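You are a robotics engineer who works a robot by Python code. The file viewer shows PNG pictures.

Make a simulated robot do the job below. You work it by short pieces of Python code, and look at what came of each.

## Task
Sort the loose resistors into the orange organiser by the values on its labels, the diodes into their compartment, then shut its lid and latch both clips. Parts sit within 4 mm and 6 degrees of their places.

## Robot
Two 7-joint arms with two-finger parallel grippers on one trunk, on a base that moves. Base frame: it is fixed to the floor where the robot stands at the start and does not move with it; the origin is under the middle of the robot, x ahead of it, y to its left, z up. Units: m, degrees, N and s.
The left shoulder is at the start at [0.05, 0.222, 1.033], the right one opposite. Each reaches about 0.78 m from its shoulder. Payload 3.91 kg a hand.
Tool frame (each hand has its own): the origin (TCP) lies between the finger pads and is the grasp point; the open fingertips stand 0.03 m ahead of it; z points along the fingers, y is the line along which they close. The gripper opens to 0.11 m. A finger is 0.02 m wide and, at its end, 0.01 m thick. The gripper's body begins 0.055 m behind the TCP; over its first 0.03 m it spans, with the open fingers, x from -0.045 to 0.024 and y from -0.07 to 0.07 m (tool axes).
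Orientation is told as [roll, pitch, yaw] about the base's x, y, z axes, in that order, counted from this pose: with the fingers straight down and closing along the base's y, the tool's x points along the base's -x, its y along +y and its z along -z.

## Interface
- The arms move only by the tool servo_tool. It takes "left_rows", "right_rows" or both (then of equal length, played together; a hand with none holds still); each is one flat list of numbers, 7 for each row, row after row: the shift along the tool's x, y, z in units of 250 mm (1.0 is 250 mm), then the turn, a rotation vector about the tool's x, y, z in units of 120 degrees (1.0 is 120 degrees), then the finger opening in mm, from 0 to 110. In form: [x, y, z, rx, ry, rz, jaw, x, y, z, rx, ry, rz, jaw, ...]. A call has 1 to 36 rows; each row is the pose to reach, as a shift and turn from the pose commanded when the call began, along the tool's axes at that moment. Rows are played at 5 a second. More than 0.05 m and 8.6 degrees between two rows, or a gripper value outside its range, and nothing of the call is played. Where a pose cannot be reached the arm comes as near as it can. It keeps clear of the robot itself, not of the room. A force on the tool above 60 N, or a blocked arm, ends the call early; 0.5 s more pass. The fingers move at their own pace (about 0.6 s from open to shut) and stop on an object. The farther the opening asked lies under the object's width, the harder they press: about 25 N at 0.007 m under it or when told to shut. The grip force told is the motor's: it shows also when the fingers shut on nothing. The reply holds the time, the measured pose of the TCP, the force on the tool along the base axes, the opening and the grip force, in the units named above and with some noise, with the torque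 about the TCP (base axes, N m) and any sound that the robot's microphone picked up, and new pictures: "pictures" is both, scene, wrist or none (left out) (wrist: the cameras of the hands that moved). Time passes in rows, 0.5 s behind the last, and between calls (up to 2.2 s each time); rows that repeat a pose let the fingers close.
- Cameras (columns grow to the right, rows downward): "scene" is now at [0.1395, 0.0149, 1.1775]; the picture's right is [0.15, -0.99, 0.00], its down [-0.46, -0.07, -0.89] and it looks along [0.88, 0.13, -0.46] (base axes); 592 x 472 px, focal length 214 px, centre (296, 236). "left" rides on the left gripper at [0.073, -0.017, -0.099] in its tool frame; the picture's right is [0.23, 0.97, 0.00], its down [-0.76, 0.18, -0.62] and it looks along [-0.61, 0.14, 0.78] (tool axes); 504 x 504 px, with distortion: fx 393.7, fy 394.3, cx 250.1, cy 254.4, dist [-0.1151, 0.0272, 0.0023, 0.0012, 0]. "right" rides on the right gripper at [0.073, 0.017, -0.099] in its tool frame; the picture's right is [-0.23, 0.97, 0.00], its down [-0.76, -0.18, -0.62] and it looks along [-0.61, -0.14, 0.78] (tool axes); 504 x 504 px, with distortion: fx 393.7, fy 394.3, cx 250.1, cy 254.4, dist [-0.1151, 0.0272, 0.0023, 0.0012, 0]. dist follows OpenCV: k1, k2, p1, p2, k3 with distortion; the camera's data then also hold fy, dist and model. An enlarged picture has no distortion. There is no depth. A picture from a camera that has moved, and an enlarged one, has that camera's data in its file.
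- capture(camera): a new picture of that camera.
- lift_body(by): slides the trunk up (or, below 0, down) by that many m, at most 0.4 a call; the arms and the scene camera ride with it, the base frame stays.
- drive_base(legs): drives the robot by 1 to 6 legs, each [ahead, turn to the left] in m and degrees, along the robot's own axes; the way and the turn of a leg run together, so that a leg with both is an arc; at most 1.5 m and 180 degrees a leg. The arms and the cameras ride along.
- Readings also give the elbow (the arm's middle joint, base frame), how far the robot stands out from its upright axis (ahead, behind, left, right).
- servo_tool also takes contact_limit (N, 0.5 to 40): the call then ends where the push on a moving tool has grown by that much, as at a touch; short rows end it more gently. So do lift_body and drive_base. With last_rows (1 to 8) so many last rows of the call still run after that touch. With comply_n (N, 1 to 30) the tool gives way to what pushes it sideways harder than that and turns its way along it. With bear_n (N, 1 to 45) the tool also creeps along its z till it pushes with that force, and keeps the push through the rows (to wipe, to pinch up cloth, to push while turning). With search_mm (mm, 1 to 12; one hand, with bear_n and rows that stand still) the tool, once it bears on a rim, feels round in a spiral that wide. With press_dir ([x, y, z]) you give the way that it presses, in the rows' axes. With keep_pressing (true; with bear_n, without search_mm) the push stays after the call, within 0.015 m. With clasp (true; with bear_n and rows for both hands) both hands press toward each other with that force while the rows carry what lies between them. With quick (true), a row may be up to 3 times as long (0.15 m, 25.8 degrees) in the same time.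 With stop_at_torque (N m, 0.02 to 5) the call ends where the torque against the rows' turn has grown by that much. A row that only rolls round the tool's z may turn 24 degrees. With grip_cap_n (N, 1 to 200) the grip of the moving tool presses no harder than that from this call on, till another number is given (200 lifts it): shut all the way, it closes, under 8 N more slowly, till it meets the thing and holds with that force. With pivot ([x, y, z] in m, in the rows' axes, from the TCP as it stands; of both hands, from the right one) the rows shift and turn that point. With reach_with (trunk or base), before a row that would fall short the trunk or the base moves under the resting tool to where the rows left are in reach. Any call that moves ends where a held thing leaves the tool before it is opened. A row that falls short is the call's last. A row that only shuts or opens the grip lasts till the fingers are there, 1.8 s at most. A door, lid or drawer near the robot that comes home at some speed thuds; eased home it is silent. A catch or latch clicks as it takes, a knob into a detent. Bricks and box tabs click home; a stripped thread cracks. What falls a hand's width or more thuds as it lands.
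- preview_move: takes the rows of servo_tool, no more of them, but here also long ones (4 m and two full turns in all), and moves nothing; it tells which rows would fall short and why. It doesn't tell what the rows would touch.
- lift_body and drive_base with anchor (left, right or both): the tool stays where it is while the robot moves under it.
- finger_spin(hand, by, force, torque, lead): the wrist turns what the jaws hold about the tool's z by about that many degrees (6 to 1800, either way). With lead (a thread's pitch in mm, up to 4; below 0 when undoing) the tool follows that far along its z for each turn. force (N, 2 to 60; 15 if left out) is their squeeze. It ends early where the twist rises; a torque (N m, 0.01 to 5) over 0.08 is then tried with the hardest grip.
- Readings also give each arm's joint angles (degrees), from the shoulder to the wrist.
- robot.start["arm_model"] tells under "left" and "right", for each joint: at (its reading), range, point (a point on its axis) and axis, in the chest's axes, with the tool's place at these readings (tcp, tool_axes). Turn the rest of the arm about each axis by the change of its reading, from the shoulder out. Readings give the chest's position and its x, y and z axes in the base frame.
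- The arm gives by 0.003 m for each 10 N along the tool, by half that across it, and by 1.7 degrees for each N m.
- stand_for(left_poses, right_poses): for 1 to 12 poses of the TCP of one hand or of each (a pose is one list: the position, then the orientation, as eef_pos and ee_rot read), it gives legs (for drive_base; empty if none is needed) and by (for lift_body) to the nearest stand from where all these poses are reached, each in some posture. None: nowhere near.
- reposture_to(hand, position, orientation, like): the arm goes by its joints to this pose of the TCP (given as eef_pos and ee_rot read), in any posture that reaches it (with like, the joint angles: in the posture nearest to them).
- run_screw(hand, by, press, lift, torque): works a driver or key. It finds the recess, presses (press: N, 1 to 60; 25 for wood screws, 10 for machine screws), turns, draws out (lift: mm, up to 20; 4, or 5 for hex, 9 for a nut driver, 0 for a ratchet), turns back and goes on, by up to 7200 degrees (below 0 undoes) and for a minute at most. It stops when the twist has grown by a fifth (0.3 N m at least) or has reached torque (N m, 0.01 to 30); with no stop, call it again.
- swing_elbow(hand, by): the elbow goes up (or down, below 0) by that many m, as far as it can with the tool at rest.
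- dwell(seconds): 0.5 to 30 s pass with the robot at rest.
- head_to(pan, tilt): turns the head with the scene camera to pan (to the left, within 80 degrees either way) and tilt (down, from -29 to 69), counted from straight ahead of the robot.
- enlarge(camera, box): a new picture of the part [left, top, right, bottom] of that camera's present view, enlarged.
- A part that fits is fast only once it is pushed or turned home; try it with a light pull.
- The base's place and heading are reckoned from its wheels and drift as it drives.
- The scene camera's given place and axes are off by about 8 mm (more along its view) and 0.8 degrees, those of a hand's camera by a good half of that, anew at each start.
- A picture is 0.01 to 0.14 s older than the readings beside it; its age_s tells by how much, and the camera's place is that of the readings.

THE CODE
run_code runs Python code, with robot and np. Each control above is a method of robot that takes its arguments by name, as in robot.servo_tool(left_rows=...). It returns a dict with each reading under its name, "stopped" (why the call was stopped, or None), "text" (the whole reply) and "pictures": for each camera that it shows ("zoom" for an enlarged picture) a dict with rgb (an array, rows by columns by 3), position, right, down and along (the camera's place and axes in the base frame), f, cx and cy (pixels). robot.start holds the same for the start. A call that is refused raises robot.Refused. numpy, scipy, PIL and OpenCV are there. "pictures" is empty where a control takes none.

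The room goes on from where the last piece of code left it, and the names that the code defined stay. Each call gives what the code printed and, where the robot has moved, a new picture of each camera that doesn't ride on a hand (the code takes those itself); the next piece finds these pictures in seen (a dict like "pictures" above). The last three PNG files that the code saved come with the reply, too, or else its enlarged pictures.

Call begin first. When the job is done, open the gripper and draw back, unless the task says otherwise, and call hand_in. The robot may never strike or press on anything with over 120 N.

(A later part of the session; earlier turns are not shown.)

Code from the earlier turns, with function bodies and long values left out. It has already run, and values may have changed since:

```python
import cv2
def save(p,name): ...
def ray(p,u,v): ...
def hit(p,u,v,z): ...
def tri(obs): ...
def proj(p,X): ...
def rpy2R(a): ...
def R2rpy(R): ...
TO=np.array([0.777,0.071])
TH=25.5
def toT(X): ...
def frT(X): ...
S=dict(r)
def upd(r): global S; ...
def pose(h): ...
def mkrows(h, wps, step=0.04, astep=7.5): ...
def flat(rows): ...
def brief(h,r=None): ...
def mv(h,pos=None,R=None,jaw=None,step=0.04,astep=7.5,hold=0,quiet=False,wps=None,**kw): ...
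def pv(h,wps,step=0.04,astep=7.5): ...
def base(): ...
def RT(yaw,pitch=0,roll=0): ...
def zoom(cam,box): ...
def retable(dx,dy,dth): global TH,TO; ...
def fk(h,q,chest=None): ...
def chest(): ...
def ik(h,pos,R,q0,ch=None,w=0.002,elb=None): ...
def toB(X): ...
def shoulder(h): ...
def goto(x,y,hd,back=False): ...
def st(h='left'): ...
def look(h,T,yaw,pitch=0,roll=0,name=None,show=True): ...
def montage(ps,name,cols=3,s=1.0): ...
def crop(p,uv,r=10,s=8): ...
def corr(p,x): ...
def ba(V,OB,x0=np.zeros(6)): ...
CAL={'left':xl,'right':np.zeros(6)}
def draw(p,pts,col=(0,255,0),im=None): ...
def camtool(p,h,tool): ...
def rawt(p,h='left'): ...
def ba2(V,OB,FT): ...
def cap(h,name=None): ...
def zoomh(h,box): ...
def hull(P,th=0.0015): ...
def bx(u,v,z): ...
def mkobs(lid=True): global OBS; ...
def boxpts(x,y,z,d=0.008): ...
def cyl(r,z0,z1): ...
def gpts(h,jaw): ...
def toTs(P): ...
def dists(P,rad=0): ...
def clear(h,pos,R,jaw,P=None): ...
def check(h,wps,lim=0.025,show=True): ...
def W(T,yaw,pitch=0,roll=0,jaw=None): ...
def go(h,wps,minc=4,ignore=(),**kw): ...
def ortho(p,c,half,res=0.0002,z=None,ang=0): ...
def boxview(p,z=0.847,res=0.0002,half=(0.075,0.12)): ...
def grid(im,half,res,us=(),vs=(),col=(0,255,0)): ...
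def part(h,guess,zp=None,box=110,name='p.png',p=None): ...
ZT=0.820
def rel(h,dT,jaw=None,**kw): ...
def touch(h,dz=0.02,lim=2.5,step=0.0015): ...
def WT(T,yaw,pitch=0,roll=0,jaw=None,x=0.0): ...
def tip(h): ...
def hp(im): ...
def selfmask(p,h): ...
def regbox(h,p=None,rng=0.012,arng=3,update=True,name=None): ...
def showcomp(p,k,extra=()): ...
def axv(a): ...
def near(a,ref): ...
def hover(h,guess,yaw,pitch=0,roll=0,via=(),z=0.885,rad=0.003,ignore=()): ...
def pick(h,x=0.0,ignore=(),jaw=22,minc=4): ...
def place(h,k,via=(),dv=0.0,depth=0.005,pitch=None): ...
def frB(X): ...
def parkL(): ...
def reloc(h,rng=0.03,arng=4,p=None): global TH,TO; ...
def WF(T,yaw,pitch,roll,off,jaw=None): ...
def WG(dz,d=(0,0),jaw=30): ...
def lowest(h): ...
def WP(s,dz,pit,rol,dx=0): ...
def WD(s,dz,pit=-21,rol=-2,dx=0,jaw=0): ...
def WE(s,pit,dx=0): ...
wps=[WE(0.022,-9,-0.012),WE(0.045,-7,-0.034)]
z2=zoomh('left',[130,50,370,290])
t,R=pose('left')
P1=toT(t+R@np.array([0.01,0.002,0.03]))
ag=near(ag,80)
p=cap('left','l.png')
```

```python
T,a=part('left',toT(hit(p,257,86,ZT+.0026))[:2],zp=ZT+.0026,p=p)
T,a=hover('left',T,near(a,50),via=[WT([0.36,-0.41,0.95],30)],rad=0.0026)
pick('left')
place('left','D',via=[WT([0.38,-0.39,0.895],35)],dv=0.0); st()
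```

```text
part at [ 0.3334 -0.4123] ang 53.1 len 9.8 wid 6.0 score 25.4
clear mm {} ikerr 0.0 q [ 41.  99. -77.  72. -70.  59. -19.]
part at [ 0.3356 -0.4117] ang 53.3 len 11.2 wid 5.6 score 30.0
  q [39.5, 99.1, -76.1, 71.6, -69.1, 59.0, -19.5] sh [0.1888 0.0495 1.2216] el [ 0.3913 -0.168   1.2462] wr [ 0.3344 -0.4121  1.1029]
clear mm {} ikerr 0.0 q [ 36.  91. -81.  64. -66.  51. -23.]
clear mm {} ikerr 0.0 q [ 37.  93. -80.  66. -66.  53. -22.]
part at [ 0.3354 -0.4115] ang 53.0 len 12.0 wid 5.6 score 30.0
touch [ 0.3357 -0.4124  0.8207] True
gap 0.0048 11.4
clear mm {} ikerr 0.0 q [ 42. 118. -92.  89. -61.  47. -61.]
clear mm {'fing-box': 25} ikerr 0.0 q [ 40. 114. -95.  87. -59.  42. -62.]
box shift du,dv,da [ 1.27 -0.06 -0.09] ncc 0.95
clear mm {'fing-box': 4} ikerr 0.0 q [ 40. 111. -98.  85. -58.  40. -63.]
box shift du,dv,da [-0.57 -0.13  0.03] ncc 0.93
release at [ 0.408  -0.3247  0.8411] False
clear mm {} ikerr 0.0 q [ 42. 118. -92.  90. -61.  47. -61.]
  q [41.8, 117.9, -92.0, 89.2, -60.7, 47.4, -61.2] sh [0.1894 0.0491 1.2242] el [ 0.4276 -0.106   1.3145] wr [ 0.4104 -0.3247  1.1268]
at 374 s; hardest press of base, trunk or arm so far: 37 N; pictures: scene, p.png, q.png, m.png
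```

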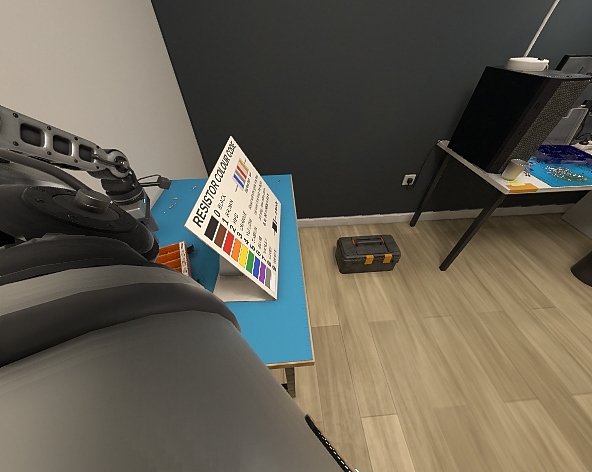

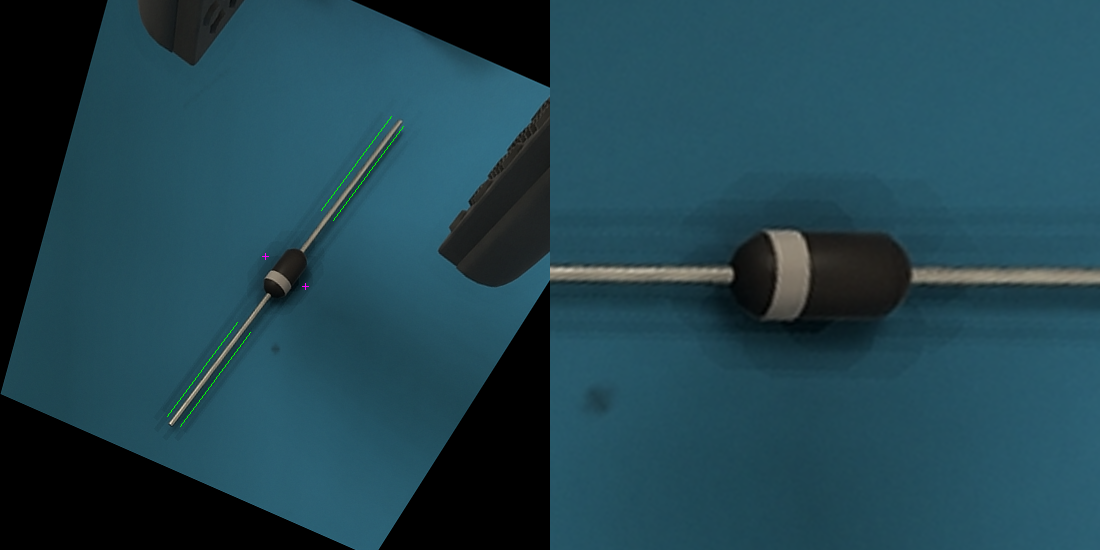

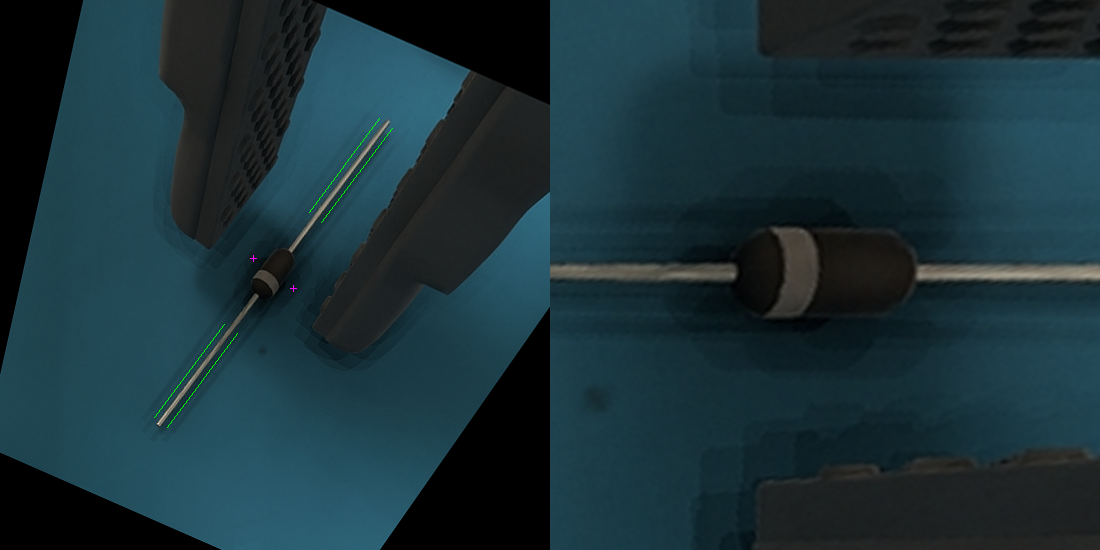

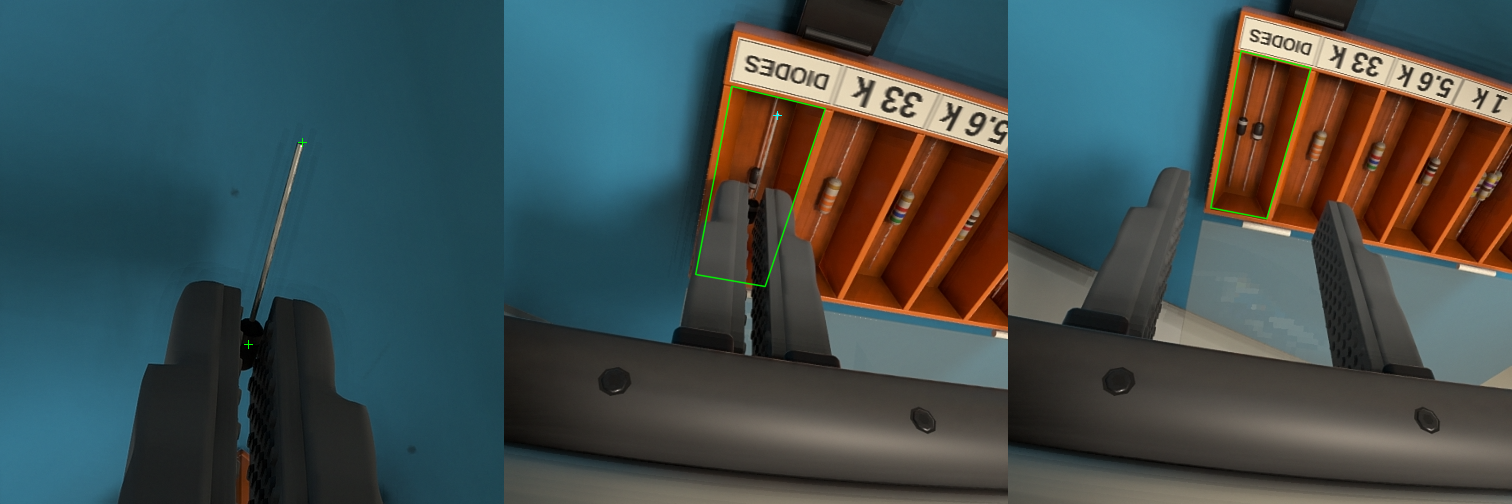

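```python
go('left',[WT([0.37,-0.40,1.0],10,0,jaw=40)],quiet=True); st()
r=upd(robot.swing_elbow(hand='left',by=-0.07)); st()
wps=[WT([0.35,-0.41,1.14],-10)]
go('left',wps,quiet=True); st()
check('left',[WT([0.12,-0.38,1.16],-40),W(toT(frB([0.45,0.12,1.22])),base()[2]+60)],lim=0.06)
```

```text
clear mm {} ikerr 0.0 q [ 39. 113. -67.  77. -66.  71. -67.]
  q [38.4, 113.1, -66.7, 76.5, -65.0, 70.7, -66.9] sh [0.1894 0.0489 1.2242] el [ 0.4135 -0.1294  1.3074] wr [ 0.3698 -0.4009  1.2194]
  q [78.0, 109.2, -84.6, 76.4, -84.6, 85.3, -62.9] sh [0.1875 0.0494 1.2238] el [ 0.4321 -0.1204  1.2421] wr [ 0.3675 -0.4009  1.2195]
clear mm {} ikerr 0.0 q [ 80. 101. -54.  69. -98. 115. -83.]
  q [78.0, 101.7, -53.6, 70.0, -96.5, 113.5, -82.5] sh [0.1892 0.0498 1.2221] el [ 0.411  -0.1485  1.2429] wr [ 0.3507 -0.4065  1.3577]
clear mm {'fing-card': 37} ikerr 0.021 q [-65. 147.  90.  90. -68. 101. -60.]
at 378 s; hardest press of base, trunk or arm so far: 37 N; pictures: scene
```

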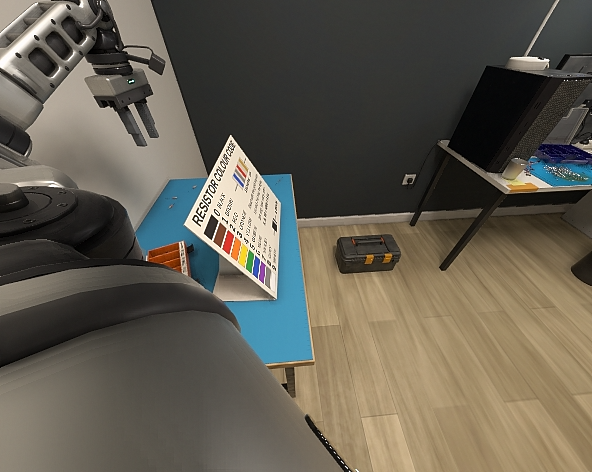

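```python
for rol in (15,-15):
    w=WT([0.35,-0.46,1.15],-10,0,rol); print(rol,toT(w[0]-0.19*w[1][:,2]))
go('left',[WT([0.35,-0.46,1.15],-10,0,-15)],quiet=True); st()
r=upd(robot.swing_elbow(hand='left',by=-0.03)); st()
check('left',[WT([0.27,-0.47,1.15],-20,0,-15),WT([0.12,-0.44,1.16],-40,0,-15)],lim=0.06)
```

```text
15 [ 0.3401 -0.5161  1.3625]
-15 [ 0.3599 -0.4039  1.3625]
clear mm {} ikerr 0.0 q [ 80. 102. -54.  69. -99. 100. -85.]
  q [79.1, 101.9, -52.8, 68.6, -99.6, 100.7, -85.1] sh [0.1893 0.0499 1.2221] el [ 0.4121 -0.1472  1.2426] wr [ 0.362  -0.4045  1.3639]
  q [99.0, 98.8, -63.8, 67.8, -107.5, 106.9, -86.6] sh [0.1884 0.0491 1.212 ] el [ 0.4022 -0.1588  1.2164] wr [ 0.3616 -0.4047  1.3623]
clear mm {'fing-card': 36} ikerr 0.0 q [ 97.  81. -66.  80. -97. 106. -83.]
at 381 s; hardest press of base, trunk or arm so far: 37 N; pictures: scene
```

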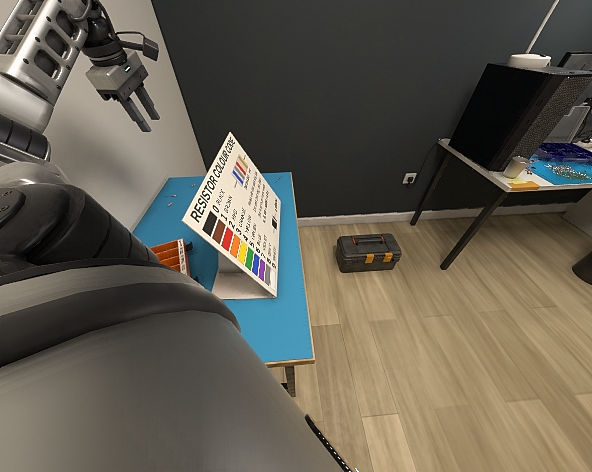

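```python
go('left',[WT([0.27,-0.47,1.15],-20,0,-15),WT([0.12,-0.44,1.16],-40,0,-15)],quiet=True); st()
go('left',[WT([-0.05,-0.33,1.17],-60,0,-8)],quiet=True); st()
go('left',[W(toT(frB([0.42,0.14,1.22])),base()[2]+50)],quiet=True); st()
print(S['trunk travel left (down, up)'],S['stands out'],toB(S['right_eef_pos']),S['right_ee_rot'][2]-S['robot x, y, heading'][2],toB(S['right_elbow']),toB(S['left_elbow']))
```

```text
clear mm {} ikerr 0.0 q [ 97.  81. -66.  80. -97. 106. -83.]
  q [94.3, 80.8, -62.8, 79.9, -97.6, 105.9, -83.3] sh [0.1885 0.0495 1.2123] el [ 0.3275 -0.214   1.2263] wr [ 0.1582 -0.396   1.3732]
clear mm {} ikerr 0.0 q [ 96.  58. -64.  86. -92. 113. -73.]
  q [105.0, 59.0, -76.6, 85.1, -86.2, 108.9, -72.9] sh [0.1881 0.0488 1.2105] el [ 0.2221 -0.2435  1.2589] wr [-0.0248 -0.3152  1.3902]
clear mm {} ikerr 0.0 q [107.  34. -75.  95. -72. 113. -64.]
  q [116.6, 35.8, -88.0, 94.7, -66.0, 105.3, -67.1] sh [0.1886 0.0491 1.2131] el [ 0.1183 -0.2174  1.3269] wr [-0.144  -0.1301  1.4103]
[-0.455, 0.027] [0.477, 0.293, 0.443, 0.549] [ 0.3234 -0.2659  1.1997] 145.0 [ 0.1349 -0.4785  1.3354] [0.2777 0.378  1.3277]
at 386 s; hardest press of base, trunk or arm so far: 37 N; pictures: scene
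```

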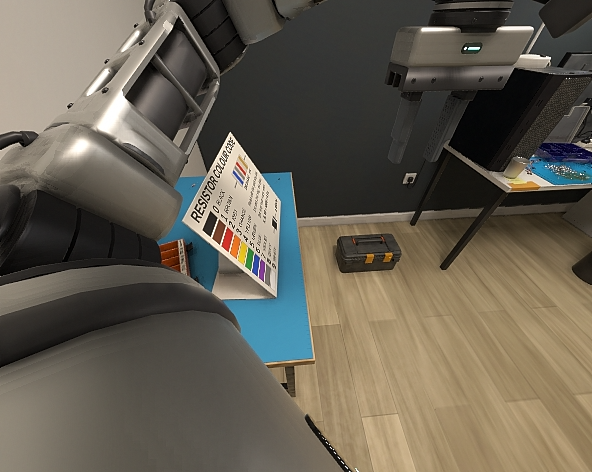

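```python
p=seen['scene']
for n,uv in dict(tb1=(340,272),tb2=(398,268),tb3=(338,255),leg1=(412,225),leg2=(443,269),bin=(585,285)).items(): print(n,toT(hit(p,*uv,0)))
print('deskcorner',toT(hit(p,440,148,0.75)),toT(hit(p,508,195,0.75)))
r=upd(robot.lift_body(by=0.02))
hd=base()[2]
mv('right',frB([0.36,-0.22,1.24]),RT(hd-110),jaw=60); mv('right',frB([0.40,-0.17,1.25]),RT(hd-10)); st('right'); print(S['stands out'])
```

```text
tb1 [-0.3625 -0.7799  0.    ]
tb2 [-0.8129 -0.7801  0.    ]
tb3 [-0.3842 -0.9448  0.    ]
leg1 [-1.1474 -1.2446  0.    ]
leg2 [-1.1507 -0.743   0.    ]
bin [-2.084  -0.5257  0.    ]
deskcorner [-1.0029 -1.1718  0.75  ] [-1.026  -0.6327  0.75  ]
right T [-0.3341  0.1867  1.2393] rot [0.0, 0.2, 133.1] F [-0.5, -0.1, 0.8] gap 0.0598 gf 0.0 elb [-0.3517  0.4672  1.3649] stop None
right T [-0.3309  0.1195  1.2501] rot [-0.3, 0.2, -127.2] F [1.3, -0.7, -0.3] gap 0.0598 gf 0.1 elb [-0.3718  0.3907  1.3533] stop None
  q [119.8, 40.5, -89.1, 98.9, -63.7, 106.2, -107.9] sh [-0.0982  0.3885  1.2321] el [-0.3717  0.3903  1.3514] wr [-0.3294  0.1185  1.4386]
[0.477, 0.293, 0.441, 0.461]
at 393 s; hardest press of base, trunk or arm so far: 37 N; pictures: scene
```

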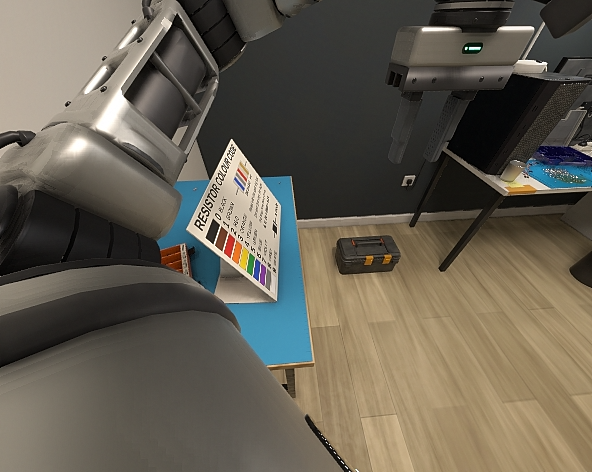

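```python
r=upd(robot.drive_base(legs=[[0,-25],[0.565,0],[0,75],[0.51,0],[0,82]])); print(base(),r['stopped'])
r=upd(robot.head_to(pan=-10,tilt=48)); pG=r['pictures']['scene']
im=draw(pG,[frT(q) for q in([-.005,.005,.82],[-.01,-.81,.82],[.56,-.80,.82],[.188,-.575,1.097],[.208,-.15,1.097],[.048,-.568,.82],[.07,-.143,.82],[-.3625,-.78,0])]); save({'rgb':cv2.resize(im,None,fx=2,fy=2,interpolation=cv2.INTER_CUBIC)},'m.png')
```

```text
[   0.0614    0.2491 -165.4428] stopped in leg 2: the robot was blocked (the scanner: something stands in the base's way); the commanded pose is now the measured one
at 399 s; hardest press of base, trunk or arm so far: 37 N; pictures: scene, m.png
```

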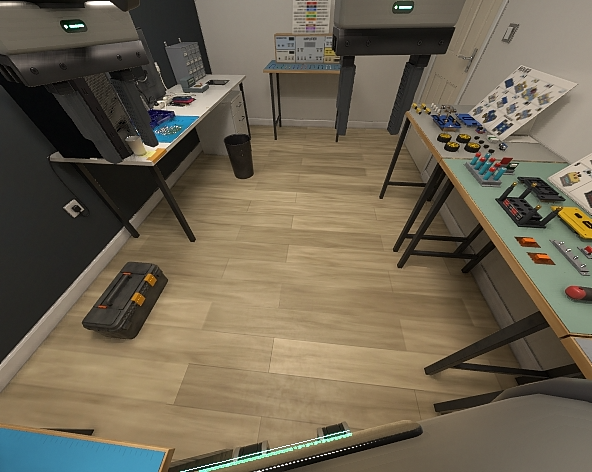

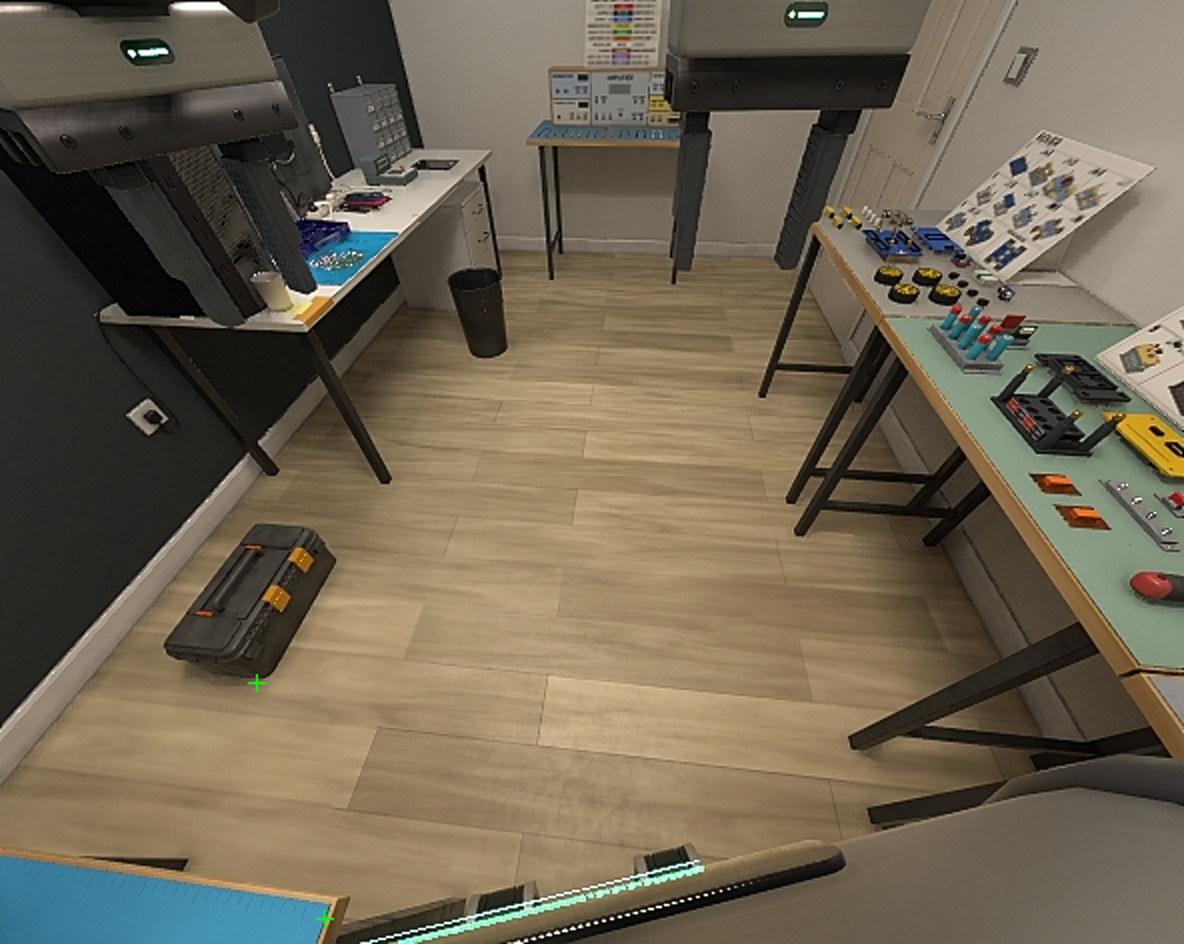

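```python
r=upd(robot.drive_base(legs=[[0,-22],[0.52,0],[0,97.5],[0.70,0],[0,82]])); print(base(),r['stopped'])
r=upd(robot.head_to(pan=-10,tilt=48)); pG=r['pictures']['scene']
im=draw(pG,[frT(q) for q in([-.005,.005,.82],[-.01,-.81,.82],[.56,-.80,.82],[.188,-.575,1.097],[.208,-.15,1.097],[.048,-.568,.82],[.07,-.143,.82],[-.3625,-.78,0])]); save({'rgb':cv2.resize(im,None,fx=2,fy=2,interpolation=cv2.INTER_CUBIC)},'m.png')
```

```text
[-0.3926 -0.3875  0.2572] None
at 415 s; hardest press of base, trunk or arm so far: 37 N; pictures: scene, m.png
```

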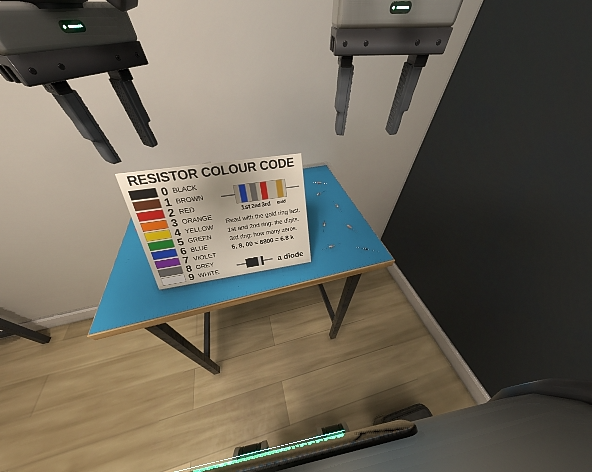

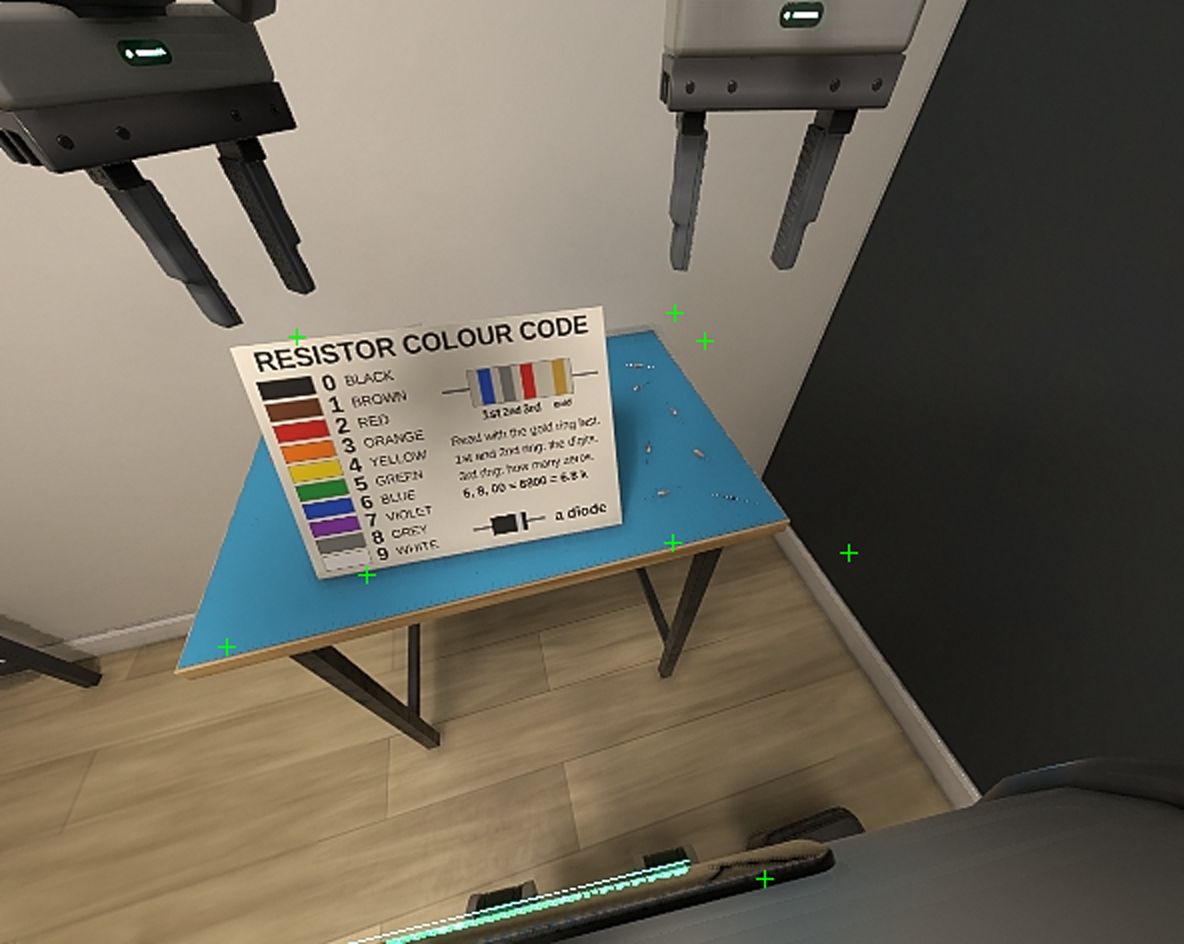

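```python
def refit(pairs):
    # pairs: (world xyz measured, T xy known)
    global TO,TH
    A=np.array([q[1][:2] for q in pairs],float); B=np.array([q[0][:2] for q in pairs],float)
    a,b=A-A.mean(0),B-B.mean(0); th=np.arctan2((a[:,0]*b[:,1]-a[:,1]*b[:,0]).sum(),(a*b).sum())
    Rm=np.array([[np.cos(th),-np.sin(th)],[np.sin(th),np.cos(th)]]); old=TH
    TH=np.degrees(th); TO=B.mean(0)-Rm@A.mean(0); print('dTH',TH-old,'res mm',np.round([(toT(q[0])[:2]-q[1][:2])*1000 for q in pairs],1).tolist())
K=[((176,671),(-.007,.007,.82)),((789,521),(-.01,-.81,.82)),((653,331),(.56,-.805,.82)),((319,578),(.070,-.143,.82)),((622,523),(.048,-.568,.82)),((231,348),(.208,-.15,1.097)),((602,306),(.188,-.575,1.097))]
refit([(hit(pG,uv[0]/2,uv[1]/2,X[2]),np.array(X)) for uv,X in K]); print(base())
print('toolbox',toT(hit(pG,750/2,840/2,0.0)),toT(hit(pG,845/2,808/2,0.18)),'leg',toT(hit(pG,666/2,677/2,0)),toT(hit(pG,432/2,746/2,0)))
zs=zoom('scene',[290,160,400,270])
for uv in [(638,366),(637,387),(673,411),(648,448),(698,453),(662,493),(734,497)]: print(toT(hit(pG,uv[0]/2,uv[1]/2,.823)))
```

```text
dTH 5.805799408738629 res mm [[1.4, -6.1], [2.5, 3.6], [-1.1, -0.7], [8.5, 1.0], [7.6, 3.7], [-11.5, -11.5], [-7.5, 10.1]]
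[-0.4154 -0.3979 -5.5486]
toolbox [-0.359 -0.794  0.   ] [-0.3573 -0.967   0.18  ] leg [ 0.0352 -0.7391  0.    ] [ 0.0399 -0.0682  0.    ]
[ 0.4291 -0.722   0.823 ]
[ 0.3607 -0.6956  0.823 ]
[ 0.2724 -0.7362  0.823 ]
[ 0.1918 -0.656   0.823 ]
[ 0.1576 -0.7342  0.823 ]
[ 0.0915 -0.642   0.823 ]
[ 0.054  -0.7473  0.823 ]
at 415 s; hardest press of base, trunk or arm so far: 37 N; pictures: 419_zoom.png
```

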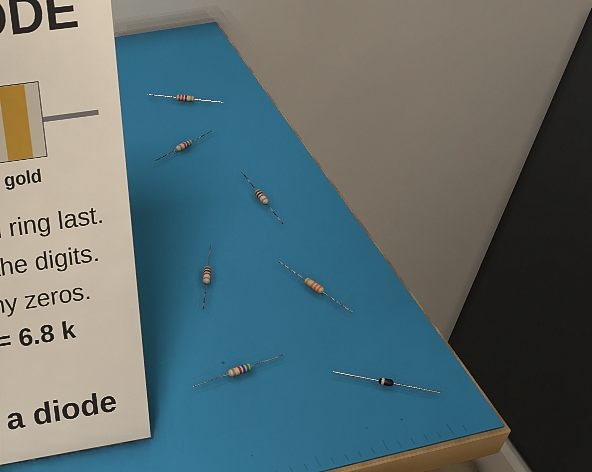

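```python
r=goto(-0.19,-0.495,0)
r=upd(robot.head_to(pan=-25,tilt=55)); pG=r['pictures']['scene']
im=draw(pG,[frT(q) for q in([-.005,.005,.82],[-.01,-.81,.82],[.56,-.80,.82],[.188,-.575,1.097],[.208,-.15,1.097],[.048,-.568,.82],[.07,-.143,.82],[-.3625,-.78,0])]); save({'rgb':cv2.resize(im,None,fx=2,fy=2,interpolation=cv2.INTER_CUBIC)},'m.png')
```

```text
base [-0.1904 -0.4965 -0.1486] None shL [-0.136  -0.2776  1.2345] shR [-0.1387 -0.7216  1.2343]
at 421 s; hardest press of base, trunk or arm so far: 37 N; pictures: scene, m.png
```

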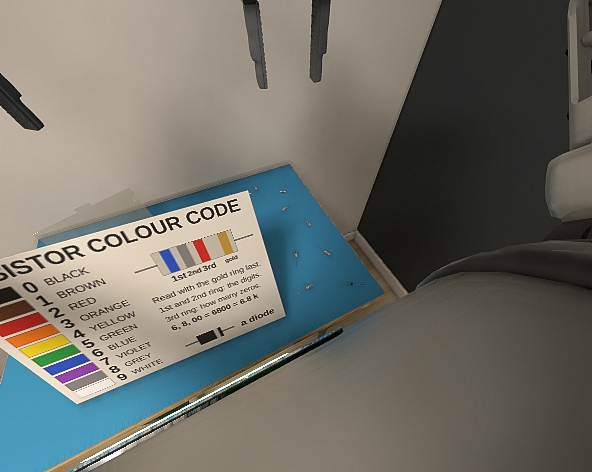

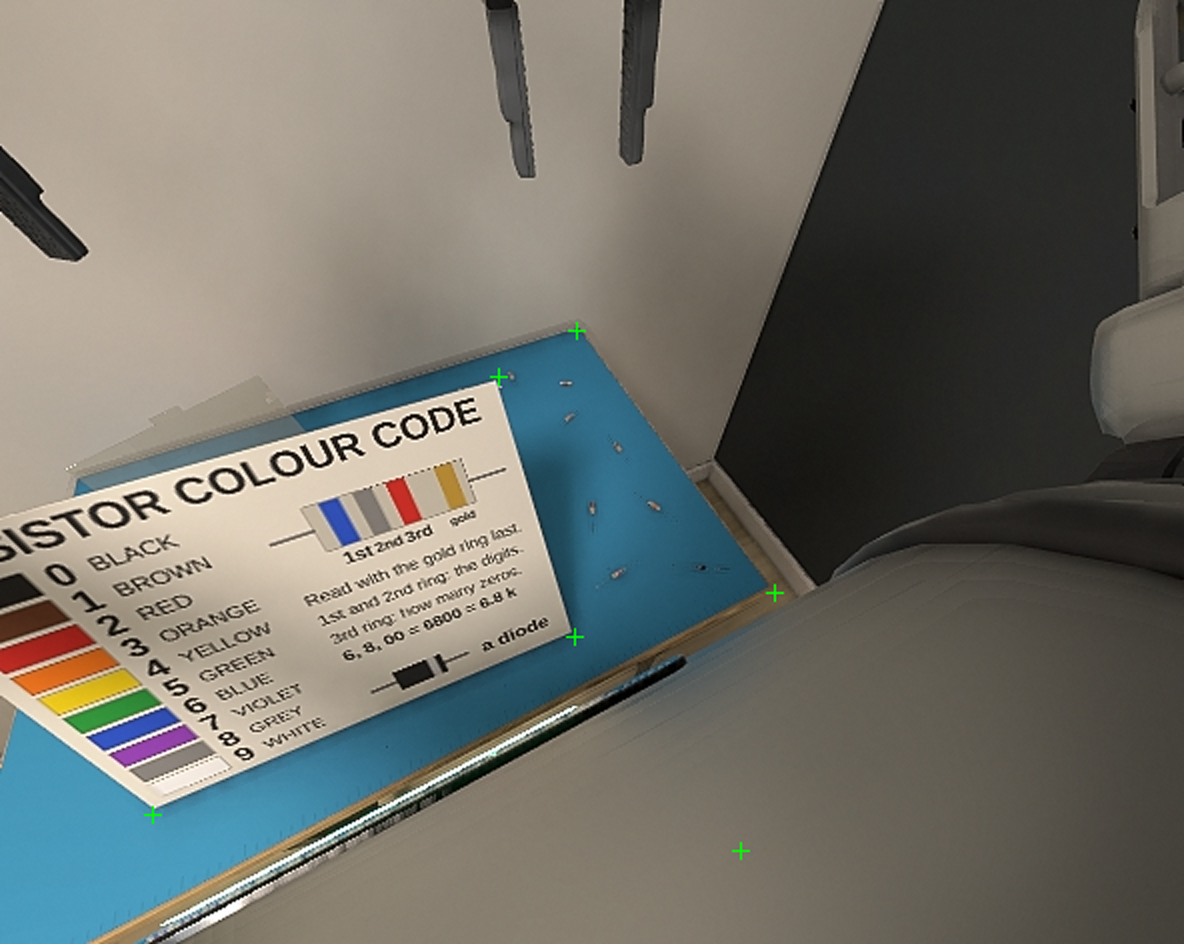

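```python
go('right',[WT([0.2,-0.73,1.2],0,jaw=110),WT([0.16,-0.73,1.0],0)],hold=2,quiet=True); st('right')
VR=[cap('right')]
zl=zoomh('right',[60,190,160,290]); zr=zoomh('right',[360,120,460,220])
mv('right',jaw=20,hold=3,quiet=True); zc=zoomh('right',[170,120,330,280]); g20=S['right_finger_gap']/2
montage([zl,zr,zc],'f.png',s=1.2)
for T_,yaw in [([0.20,-0.76,0.97],55),([0.22,-0.70,1.0],-80),([0.27,-0.72,1.0],-170),([0.22,-0.72,0.93],-130),([0.12,-0.72,0.93],-10)]:
    go('right',[WT(T_,yaw,jaw=110)],hold=2,quiet=True); st('right'); VR.append(cap('right'))
montage(VR,'m.png')
```

```text
clear mm {} ikerr 0.0 q [  97.   63. -102.  127.  -90.   84. -117.]
  q [98.8, 61.9, -103.5, 125.4, -89.9, 82.8, -117.2] sh [-0.1406 -0.7199  1.2351] el [ 0.0143 -0.9742  1.2546] wr [ 0.1631 -0.7294  1.2192]
clear mm {} ikerr 0.0355 q [ 117.   54. -133.  119.  -90.   66. -172.]
Traceback (most recent call last):
  File "code91", line 7, in <module>
    go('right',[WT(T_,yaw,jaw=110)],hold=2,quiet=True); st('right'); VR.append(cap('right'))
    ~~^^^^^^^^^^^^^^^^^^^^^^^^^^^^^^^^^^^^^^^^^^^^^^^^
  File "code30", line 64, in go
    assert e<0.004,('reach',e)
           ^^^^^^^
AssertionError: ('reach', np.float64(0.035453191092739055))
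at 424 s; hardest press of base, trunk or arm so far: 37 N; pictures: scene, f.png
```

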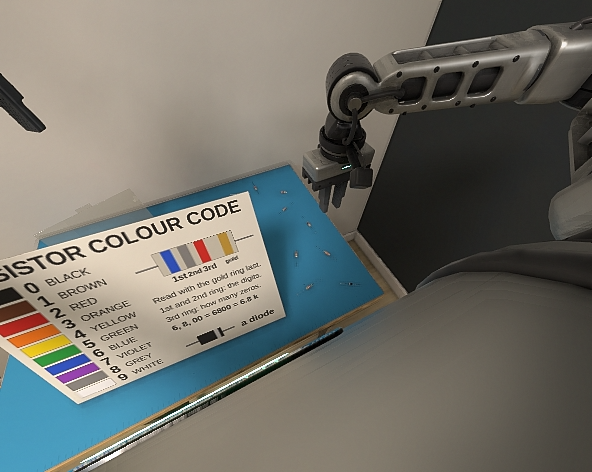

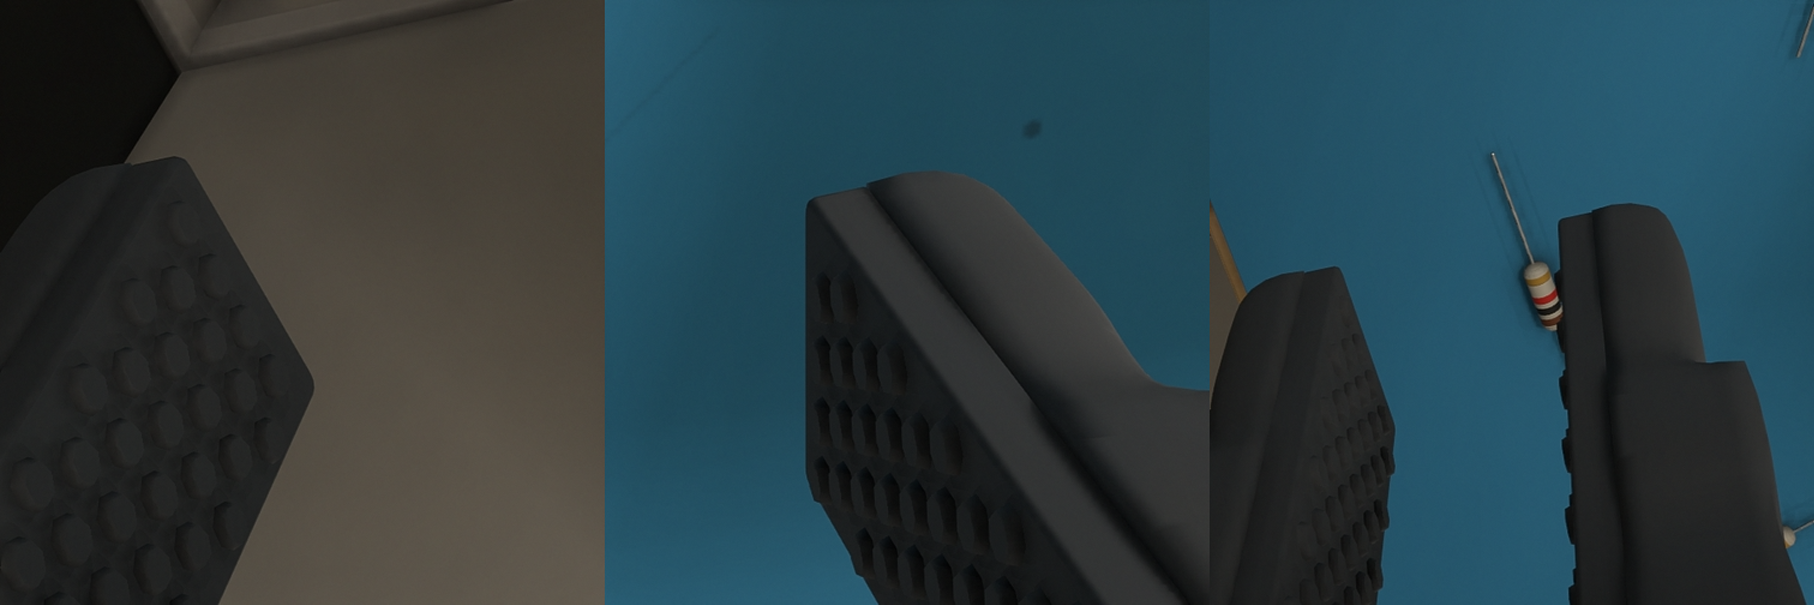

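```python
for T_,yaw in [([0.12,-0.72,0.95],20),([0.22,-0.70,1.0],-80),([0.27,-0.72,1.0],-170),([0.24,-0.72,0.95],-225),([0.22,-0.70,0.93],-120)]:
    go('right',[WT(T_,yaw,jaw=110)],hold=2,quiet=True); st('right'); VR.append(cap('right'))
montage(VR,'m.png')
```

```text
clear mm {} ikerr 0.0 q [  93.   63. -109.  133. -100.   77. -129.]
  q [91.8, 63.1, -108.2, 133.9, -101.2, 77.7, -128.5] sh [-0.1404 -0.72    1.2351] el [ 0.01   -0.9777  1.2336] wr [ 0.1171 -0.7179  1.1677]
clear mm {'cam-card': 22} ikerr 0.0 q [  96.   51. -100.  112.  -89.   83.  -40.]
  q [97.1, 50.7, -100.7, 112.4, -88.0, 83.8, -39.1] sh [-0.1398 -0.7207  1.2328] el [ 0.0616 -0.9396  1.2543] wr [ 0.2184 -0.6995  1.2224]
clear mm {} ikerr 0.0 q [  97.   48. -102.   99.  -86.   83.   41.]
  q [96.5, 47.8, -101.7, 99.2, -86.5, 82.3, 40.5] sh [-0.14   -0.7199  1.2344] el [ 0.0724 -0.9284  1.2546] wr [ 0.2697 -0.7209  1.2183]
clear mm {} ikerr 0.0 q [  92.   50. -105.  106.  -92.   77.  100.]
  q [90.6, 50.8, -104.2, 106.1, -93.6, 76.5, 100.2] sh [-0.1404 -0.7187  1.2416] el [ 0.0617 -0.9382  1.2388] wr [ 0.2372 -0.7192  1.1714]
clear mm {} ikerr 0.0 q [  90.   49. -108.  109.  -96.   73.    1.]
  q [90.9, 48.6, -107.8, 109.4, -95.2, 73.7, 1.1] sh [-0.1399 -0.7197  1.2372] el [ 0.0702 -0.9315  1.2344] wr [ 0.2206 -0.6996  1.1516]
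at 437 s; hardest press of base, trunk or arm so far: 37 N; pictures: scene, m.png
```

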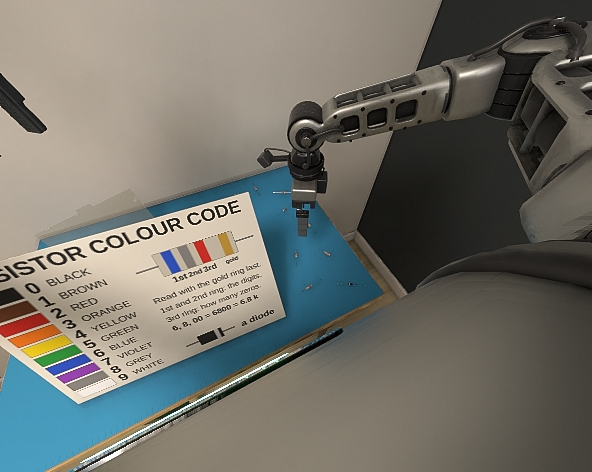

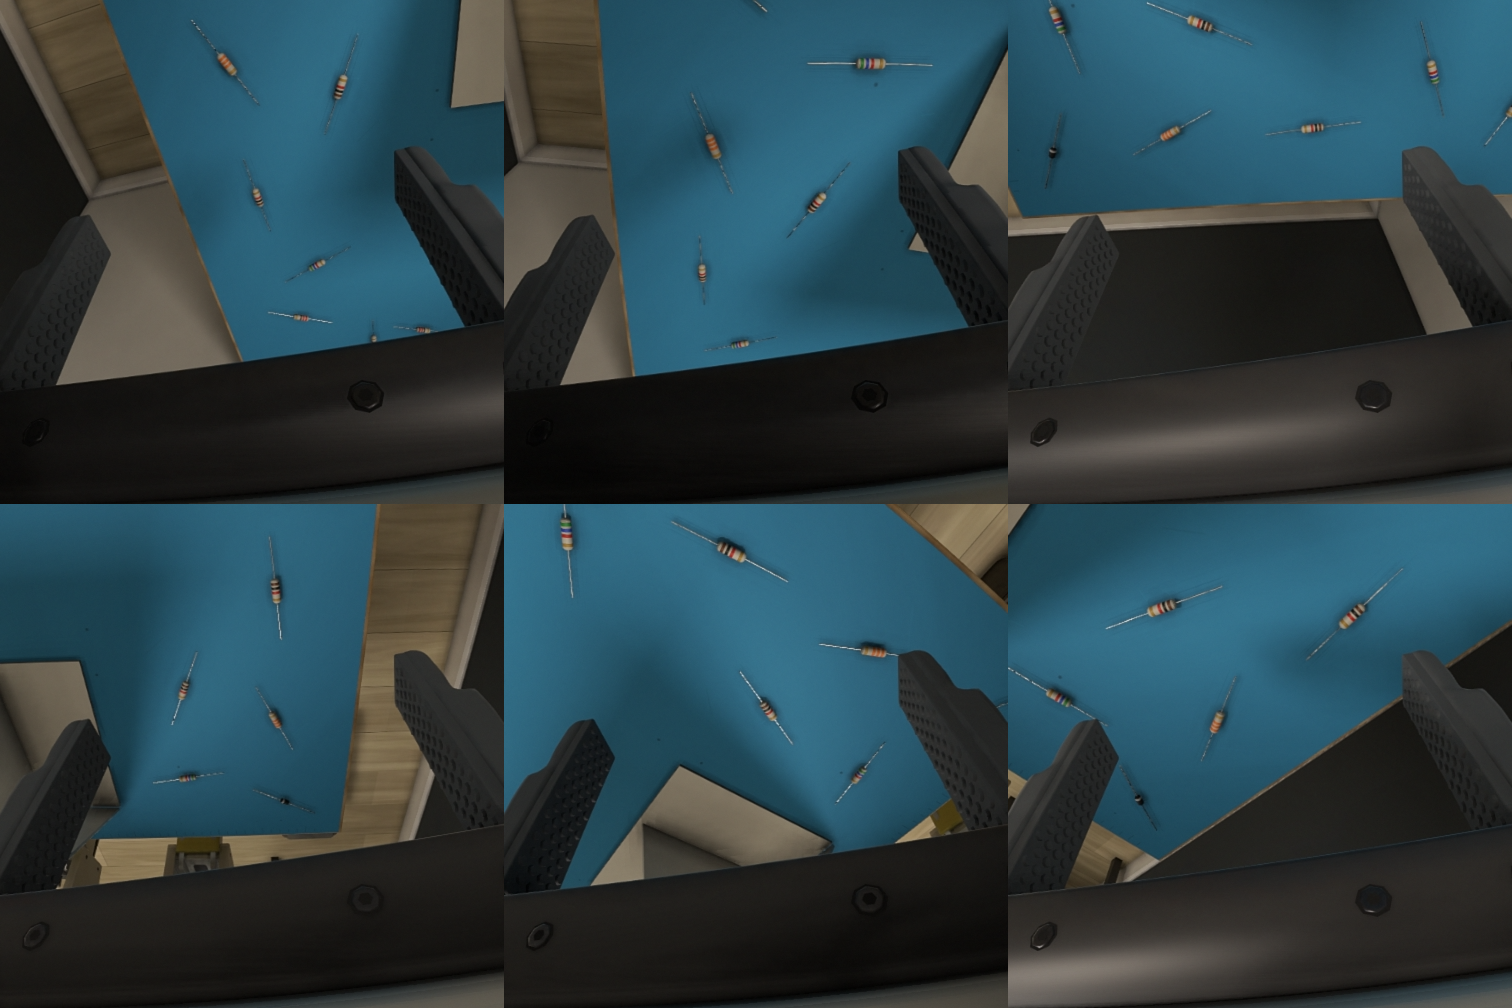

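```python
ob={'k':{0:(227,65),1:(713,146),2:(1171,134),3:(276,720),4:(874,652),5:(1217,722)},
'l':{0:(341,88),1:(817,203),2:(1201,24),3:(184,690),4:(768,709),5:(1161,608)},
'j':{0:(258,197),1:(702,273),2:(1313,128),3:(276,590),4:(731,551),5:(1352,615)},
'h':{0:(317,265),1:(739,344),2:(1432,71),4:(567,533)},
'm':{1:(871,63),3:(188,777),4:(859,775),5:(1059,697)},
'd2':{2:(1053,151),3:(285,801),5:(1139,799)}}
import io,contextlib
OBR=[]
for n,d in ob.items():
    for k,uv in d.items():
        u=np.array([uv[0]-504*(k%3),uv[1]-504*(k//3)],float); g=toT(hit(VR[k],*u,.823))[:2]
        try:
            with contextlib.redirect_stdout(io.StringIO()): T,a=part('right',g,p=VR[k],name='/tmp/x.png')
            u2=proj(VR[k],frT([*T,.823]))
            if np.linalg.norm(u2-u)<3: u=u2
            else: print('far',n,k)
        except Exception as e: print(n,k,e)
        OBR.append((n,k,u))
OBR+=[('cb',0,np.array([451.5,107.])),('cb',3,np.array([79.,661-504])),('cb',4,np.array([680.-504,765-504]))]
FTR=[(rawt(zl,'right'),(183/1.2,155/1.2),1,-1,.055),(rawt(zl,'right'),(317/1.2,385/1.2),-1,-1,.055),(rawt(zr,'right'),((806-605)/1.2,201/1.2),1,1,.055),(rawt(zr,'right'),((806-605)/1.2,478/1.2),-1,1,.055),
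 (rawt(zc,'right'),((1339-1210)/1.2,266/1.2),1,-1,g20),(rawt(zc,'right'),((1558-1210)/1.2,220/1.2),1,1,g20),(rawt(zc,'right'),((1396-1210)/1.2,432/1.2),-1,-1,g20)]
xr,XR=ba2([rawt(p,'right') for p in VR],OBR,FTR)
for n in XR: print(n,toT(XR[n]))
```

```text
rms 0.5887509034647234 t [ 3.872  -4.0657  4.7677] w [ 0.2266  0.1211 -0.1889] fing [ 9.7714 29.9711  0.8182] [-0.5502 -0.731  -0.4983 -0.2997 -0.1679  0.015  -0.3245  0.7588  0.2906  0.1222  0.3486  0.3228  0.0577 -0.3943  0.484  -0.5082  0.596   0.2824
  0.1509 -0.2355 -0.1143 -0.0578  0.4091]
sd [0.2121 0.3404 0.5495] [0.1105 0.0657 0.0943]
cb [ 0.2179 -0.5759  0.82  ]
d2 [ 0.048  -0.7462  0.8217]
h [ 0.3536 -0.7001  0.8206]
j [ 0.2644 -0.7409  0.8204]
k [ 0.1507 -0.7388  0.8205]
l [ 0.1851 -0.6602  0.8205]
m [ 0.0845 -0.6484  0.8198]
at 437 s; hardest press of base, trunk or arm so far: 37 N; pictures: x.png
```

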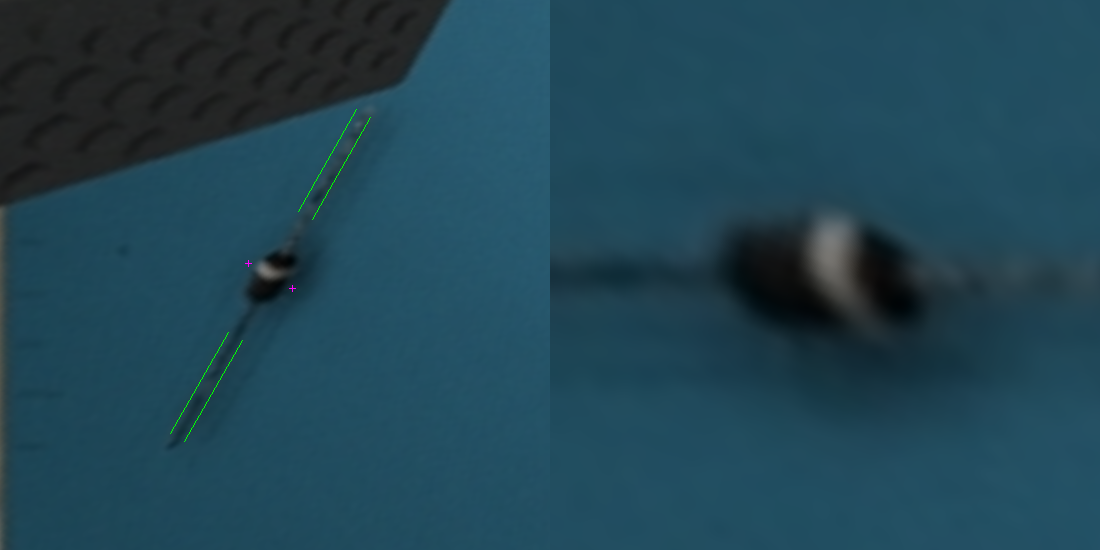

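```python
CAL['right']=xr
go('right',[WT([0.25,-0.72,0.95],-60,jaw=80)],quiet=True)
r=upd(robot.drive_base(legs=[[0,22]],anchor='right')); print(base(),r['stopped'],shoulder('right')); st('right')
go('right',[WT([0.36,-0.66,0.97],0),WT([0.37,-0.56,1.0],45)],hold=2,quiet=True); st('right')
p1=cap('right')
check('right',[WT([0.36,-0.43,0.98],45)],lim=0.08)
go('right',[WT([0.36,-0.43,0.98],45)],hold=2,quiet=True); st('right')
p2=cap('right'); montage([p1,p2],'m.png',cols=2)
```

```text
clear mm {} ikerr 0.0 q [  93.   49. -107.  103.  -91.   75.  -66.]
[-0.1944 -0.4982 22.0514] None [-0.0569 -0.6839  1.2418]
  q [92.9, 86.8, -108.1, 121.9, -97.9, 77.1, -62.5] sh [-0.0568 -0.6841  1.2418] el [ 0.0891 -0.9443  1.2374] wr [ 0.2527 -0.7163  1.1701]
clear mm {} ikerr 0.0 q [  96.   49. -102.   89.  -86.   82. -163.]
  q [96.4, 49.1, -102.8, 89.3, -85.6, 82.1, -163.2] sh [-0.0582 -0.6848  1.2402] el [ 0.2157 -0.8015  1.2592] wr [ 0.368  -0.5594  1.2211]
clear mm {'cam-card': 64} ikerr 0.0 q [  92.   27. -102.   74.  -85.   80. -156.]
clear mm {} ikerr 0.0 q [  92.   27. -102.   74.  -85.   80. -156.]
  q [91.5, 27.3, -100.9, 74.3, -85.8, 80.6, -156.1] sh [-0.0582 -0.6852  1.2401] el [ 0.24   -0.6911  1.2435] wr [ 0.3609 -0.4331  1.1976]
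at 449 s; hardest press of base, trunk or arm so far: 37 N; pictures: scene, m.png
```

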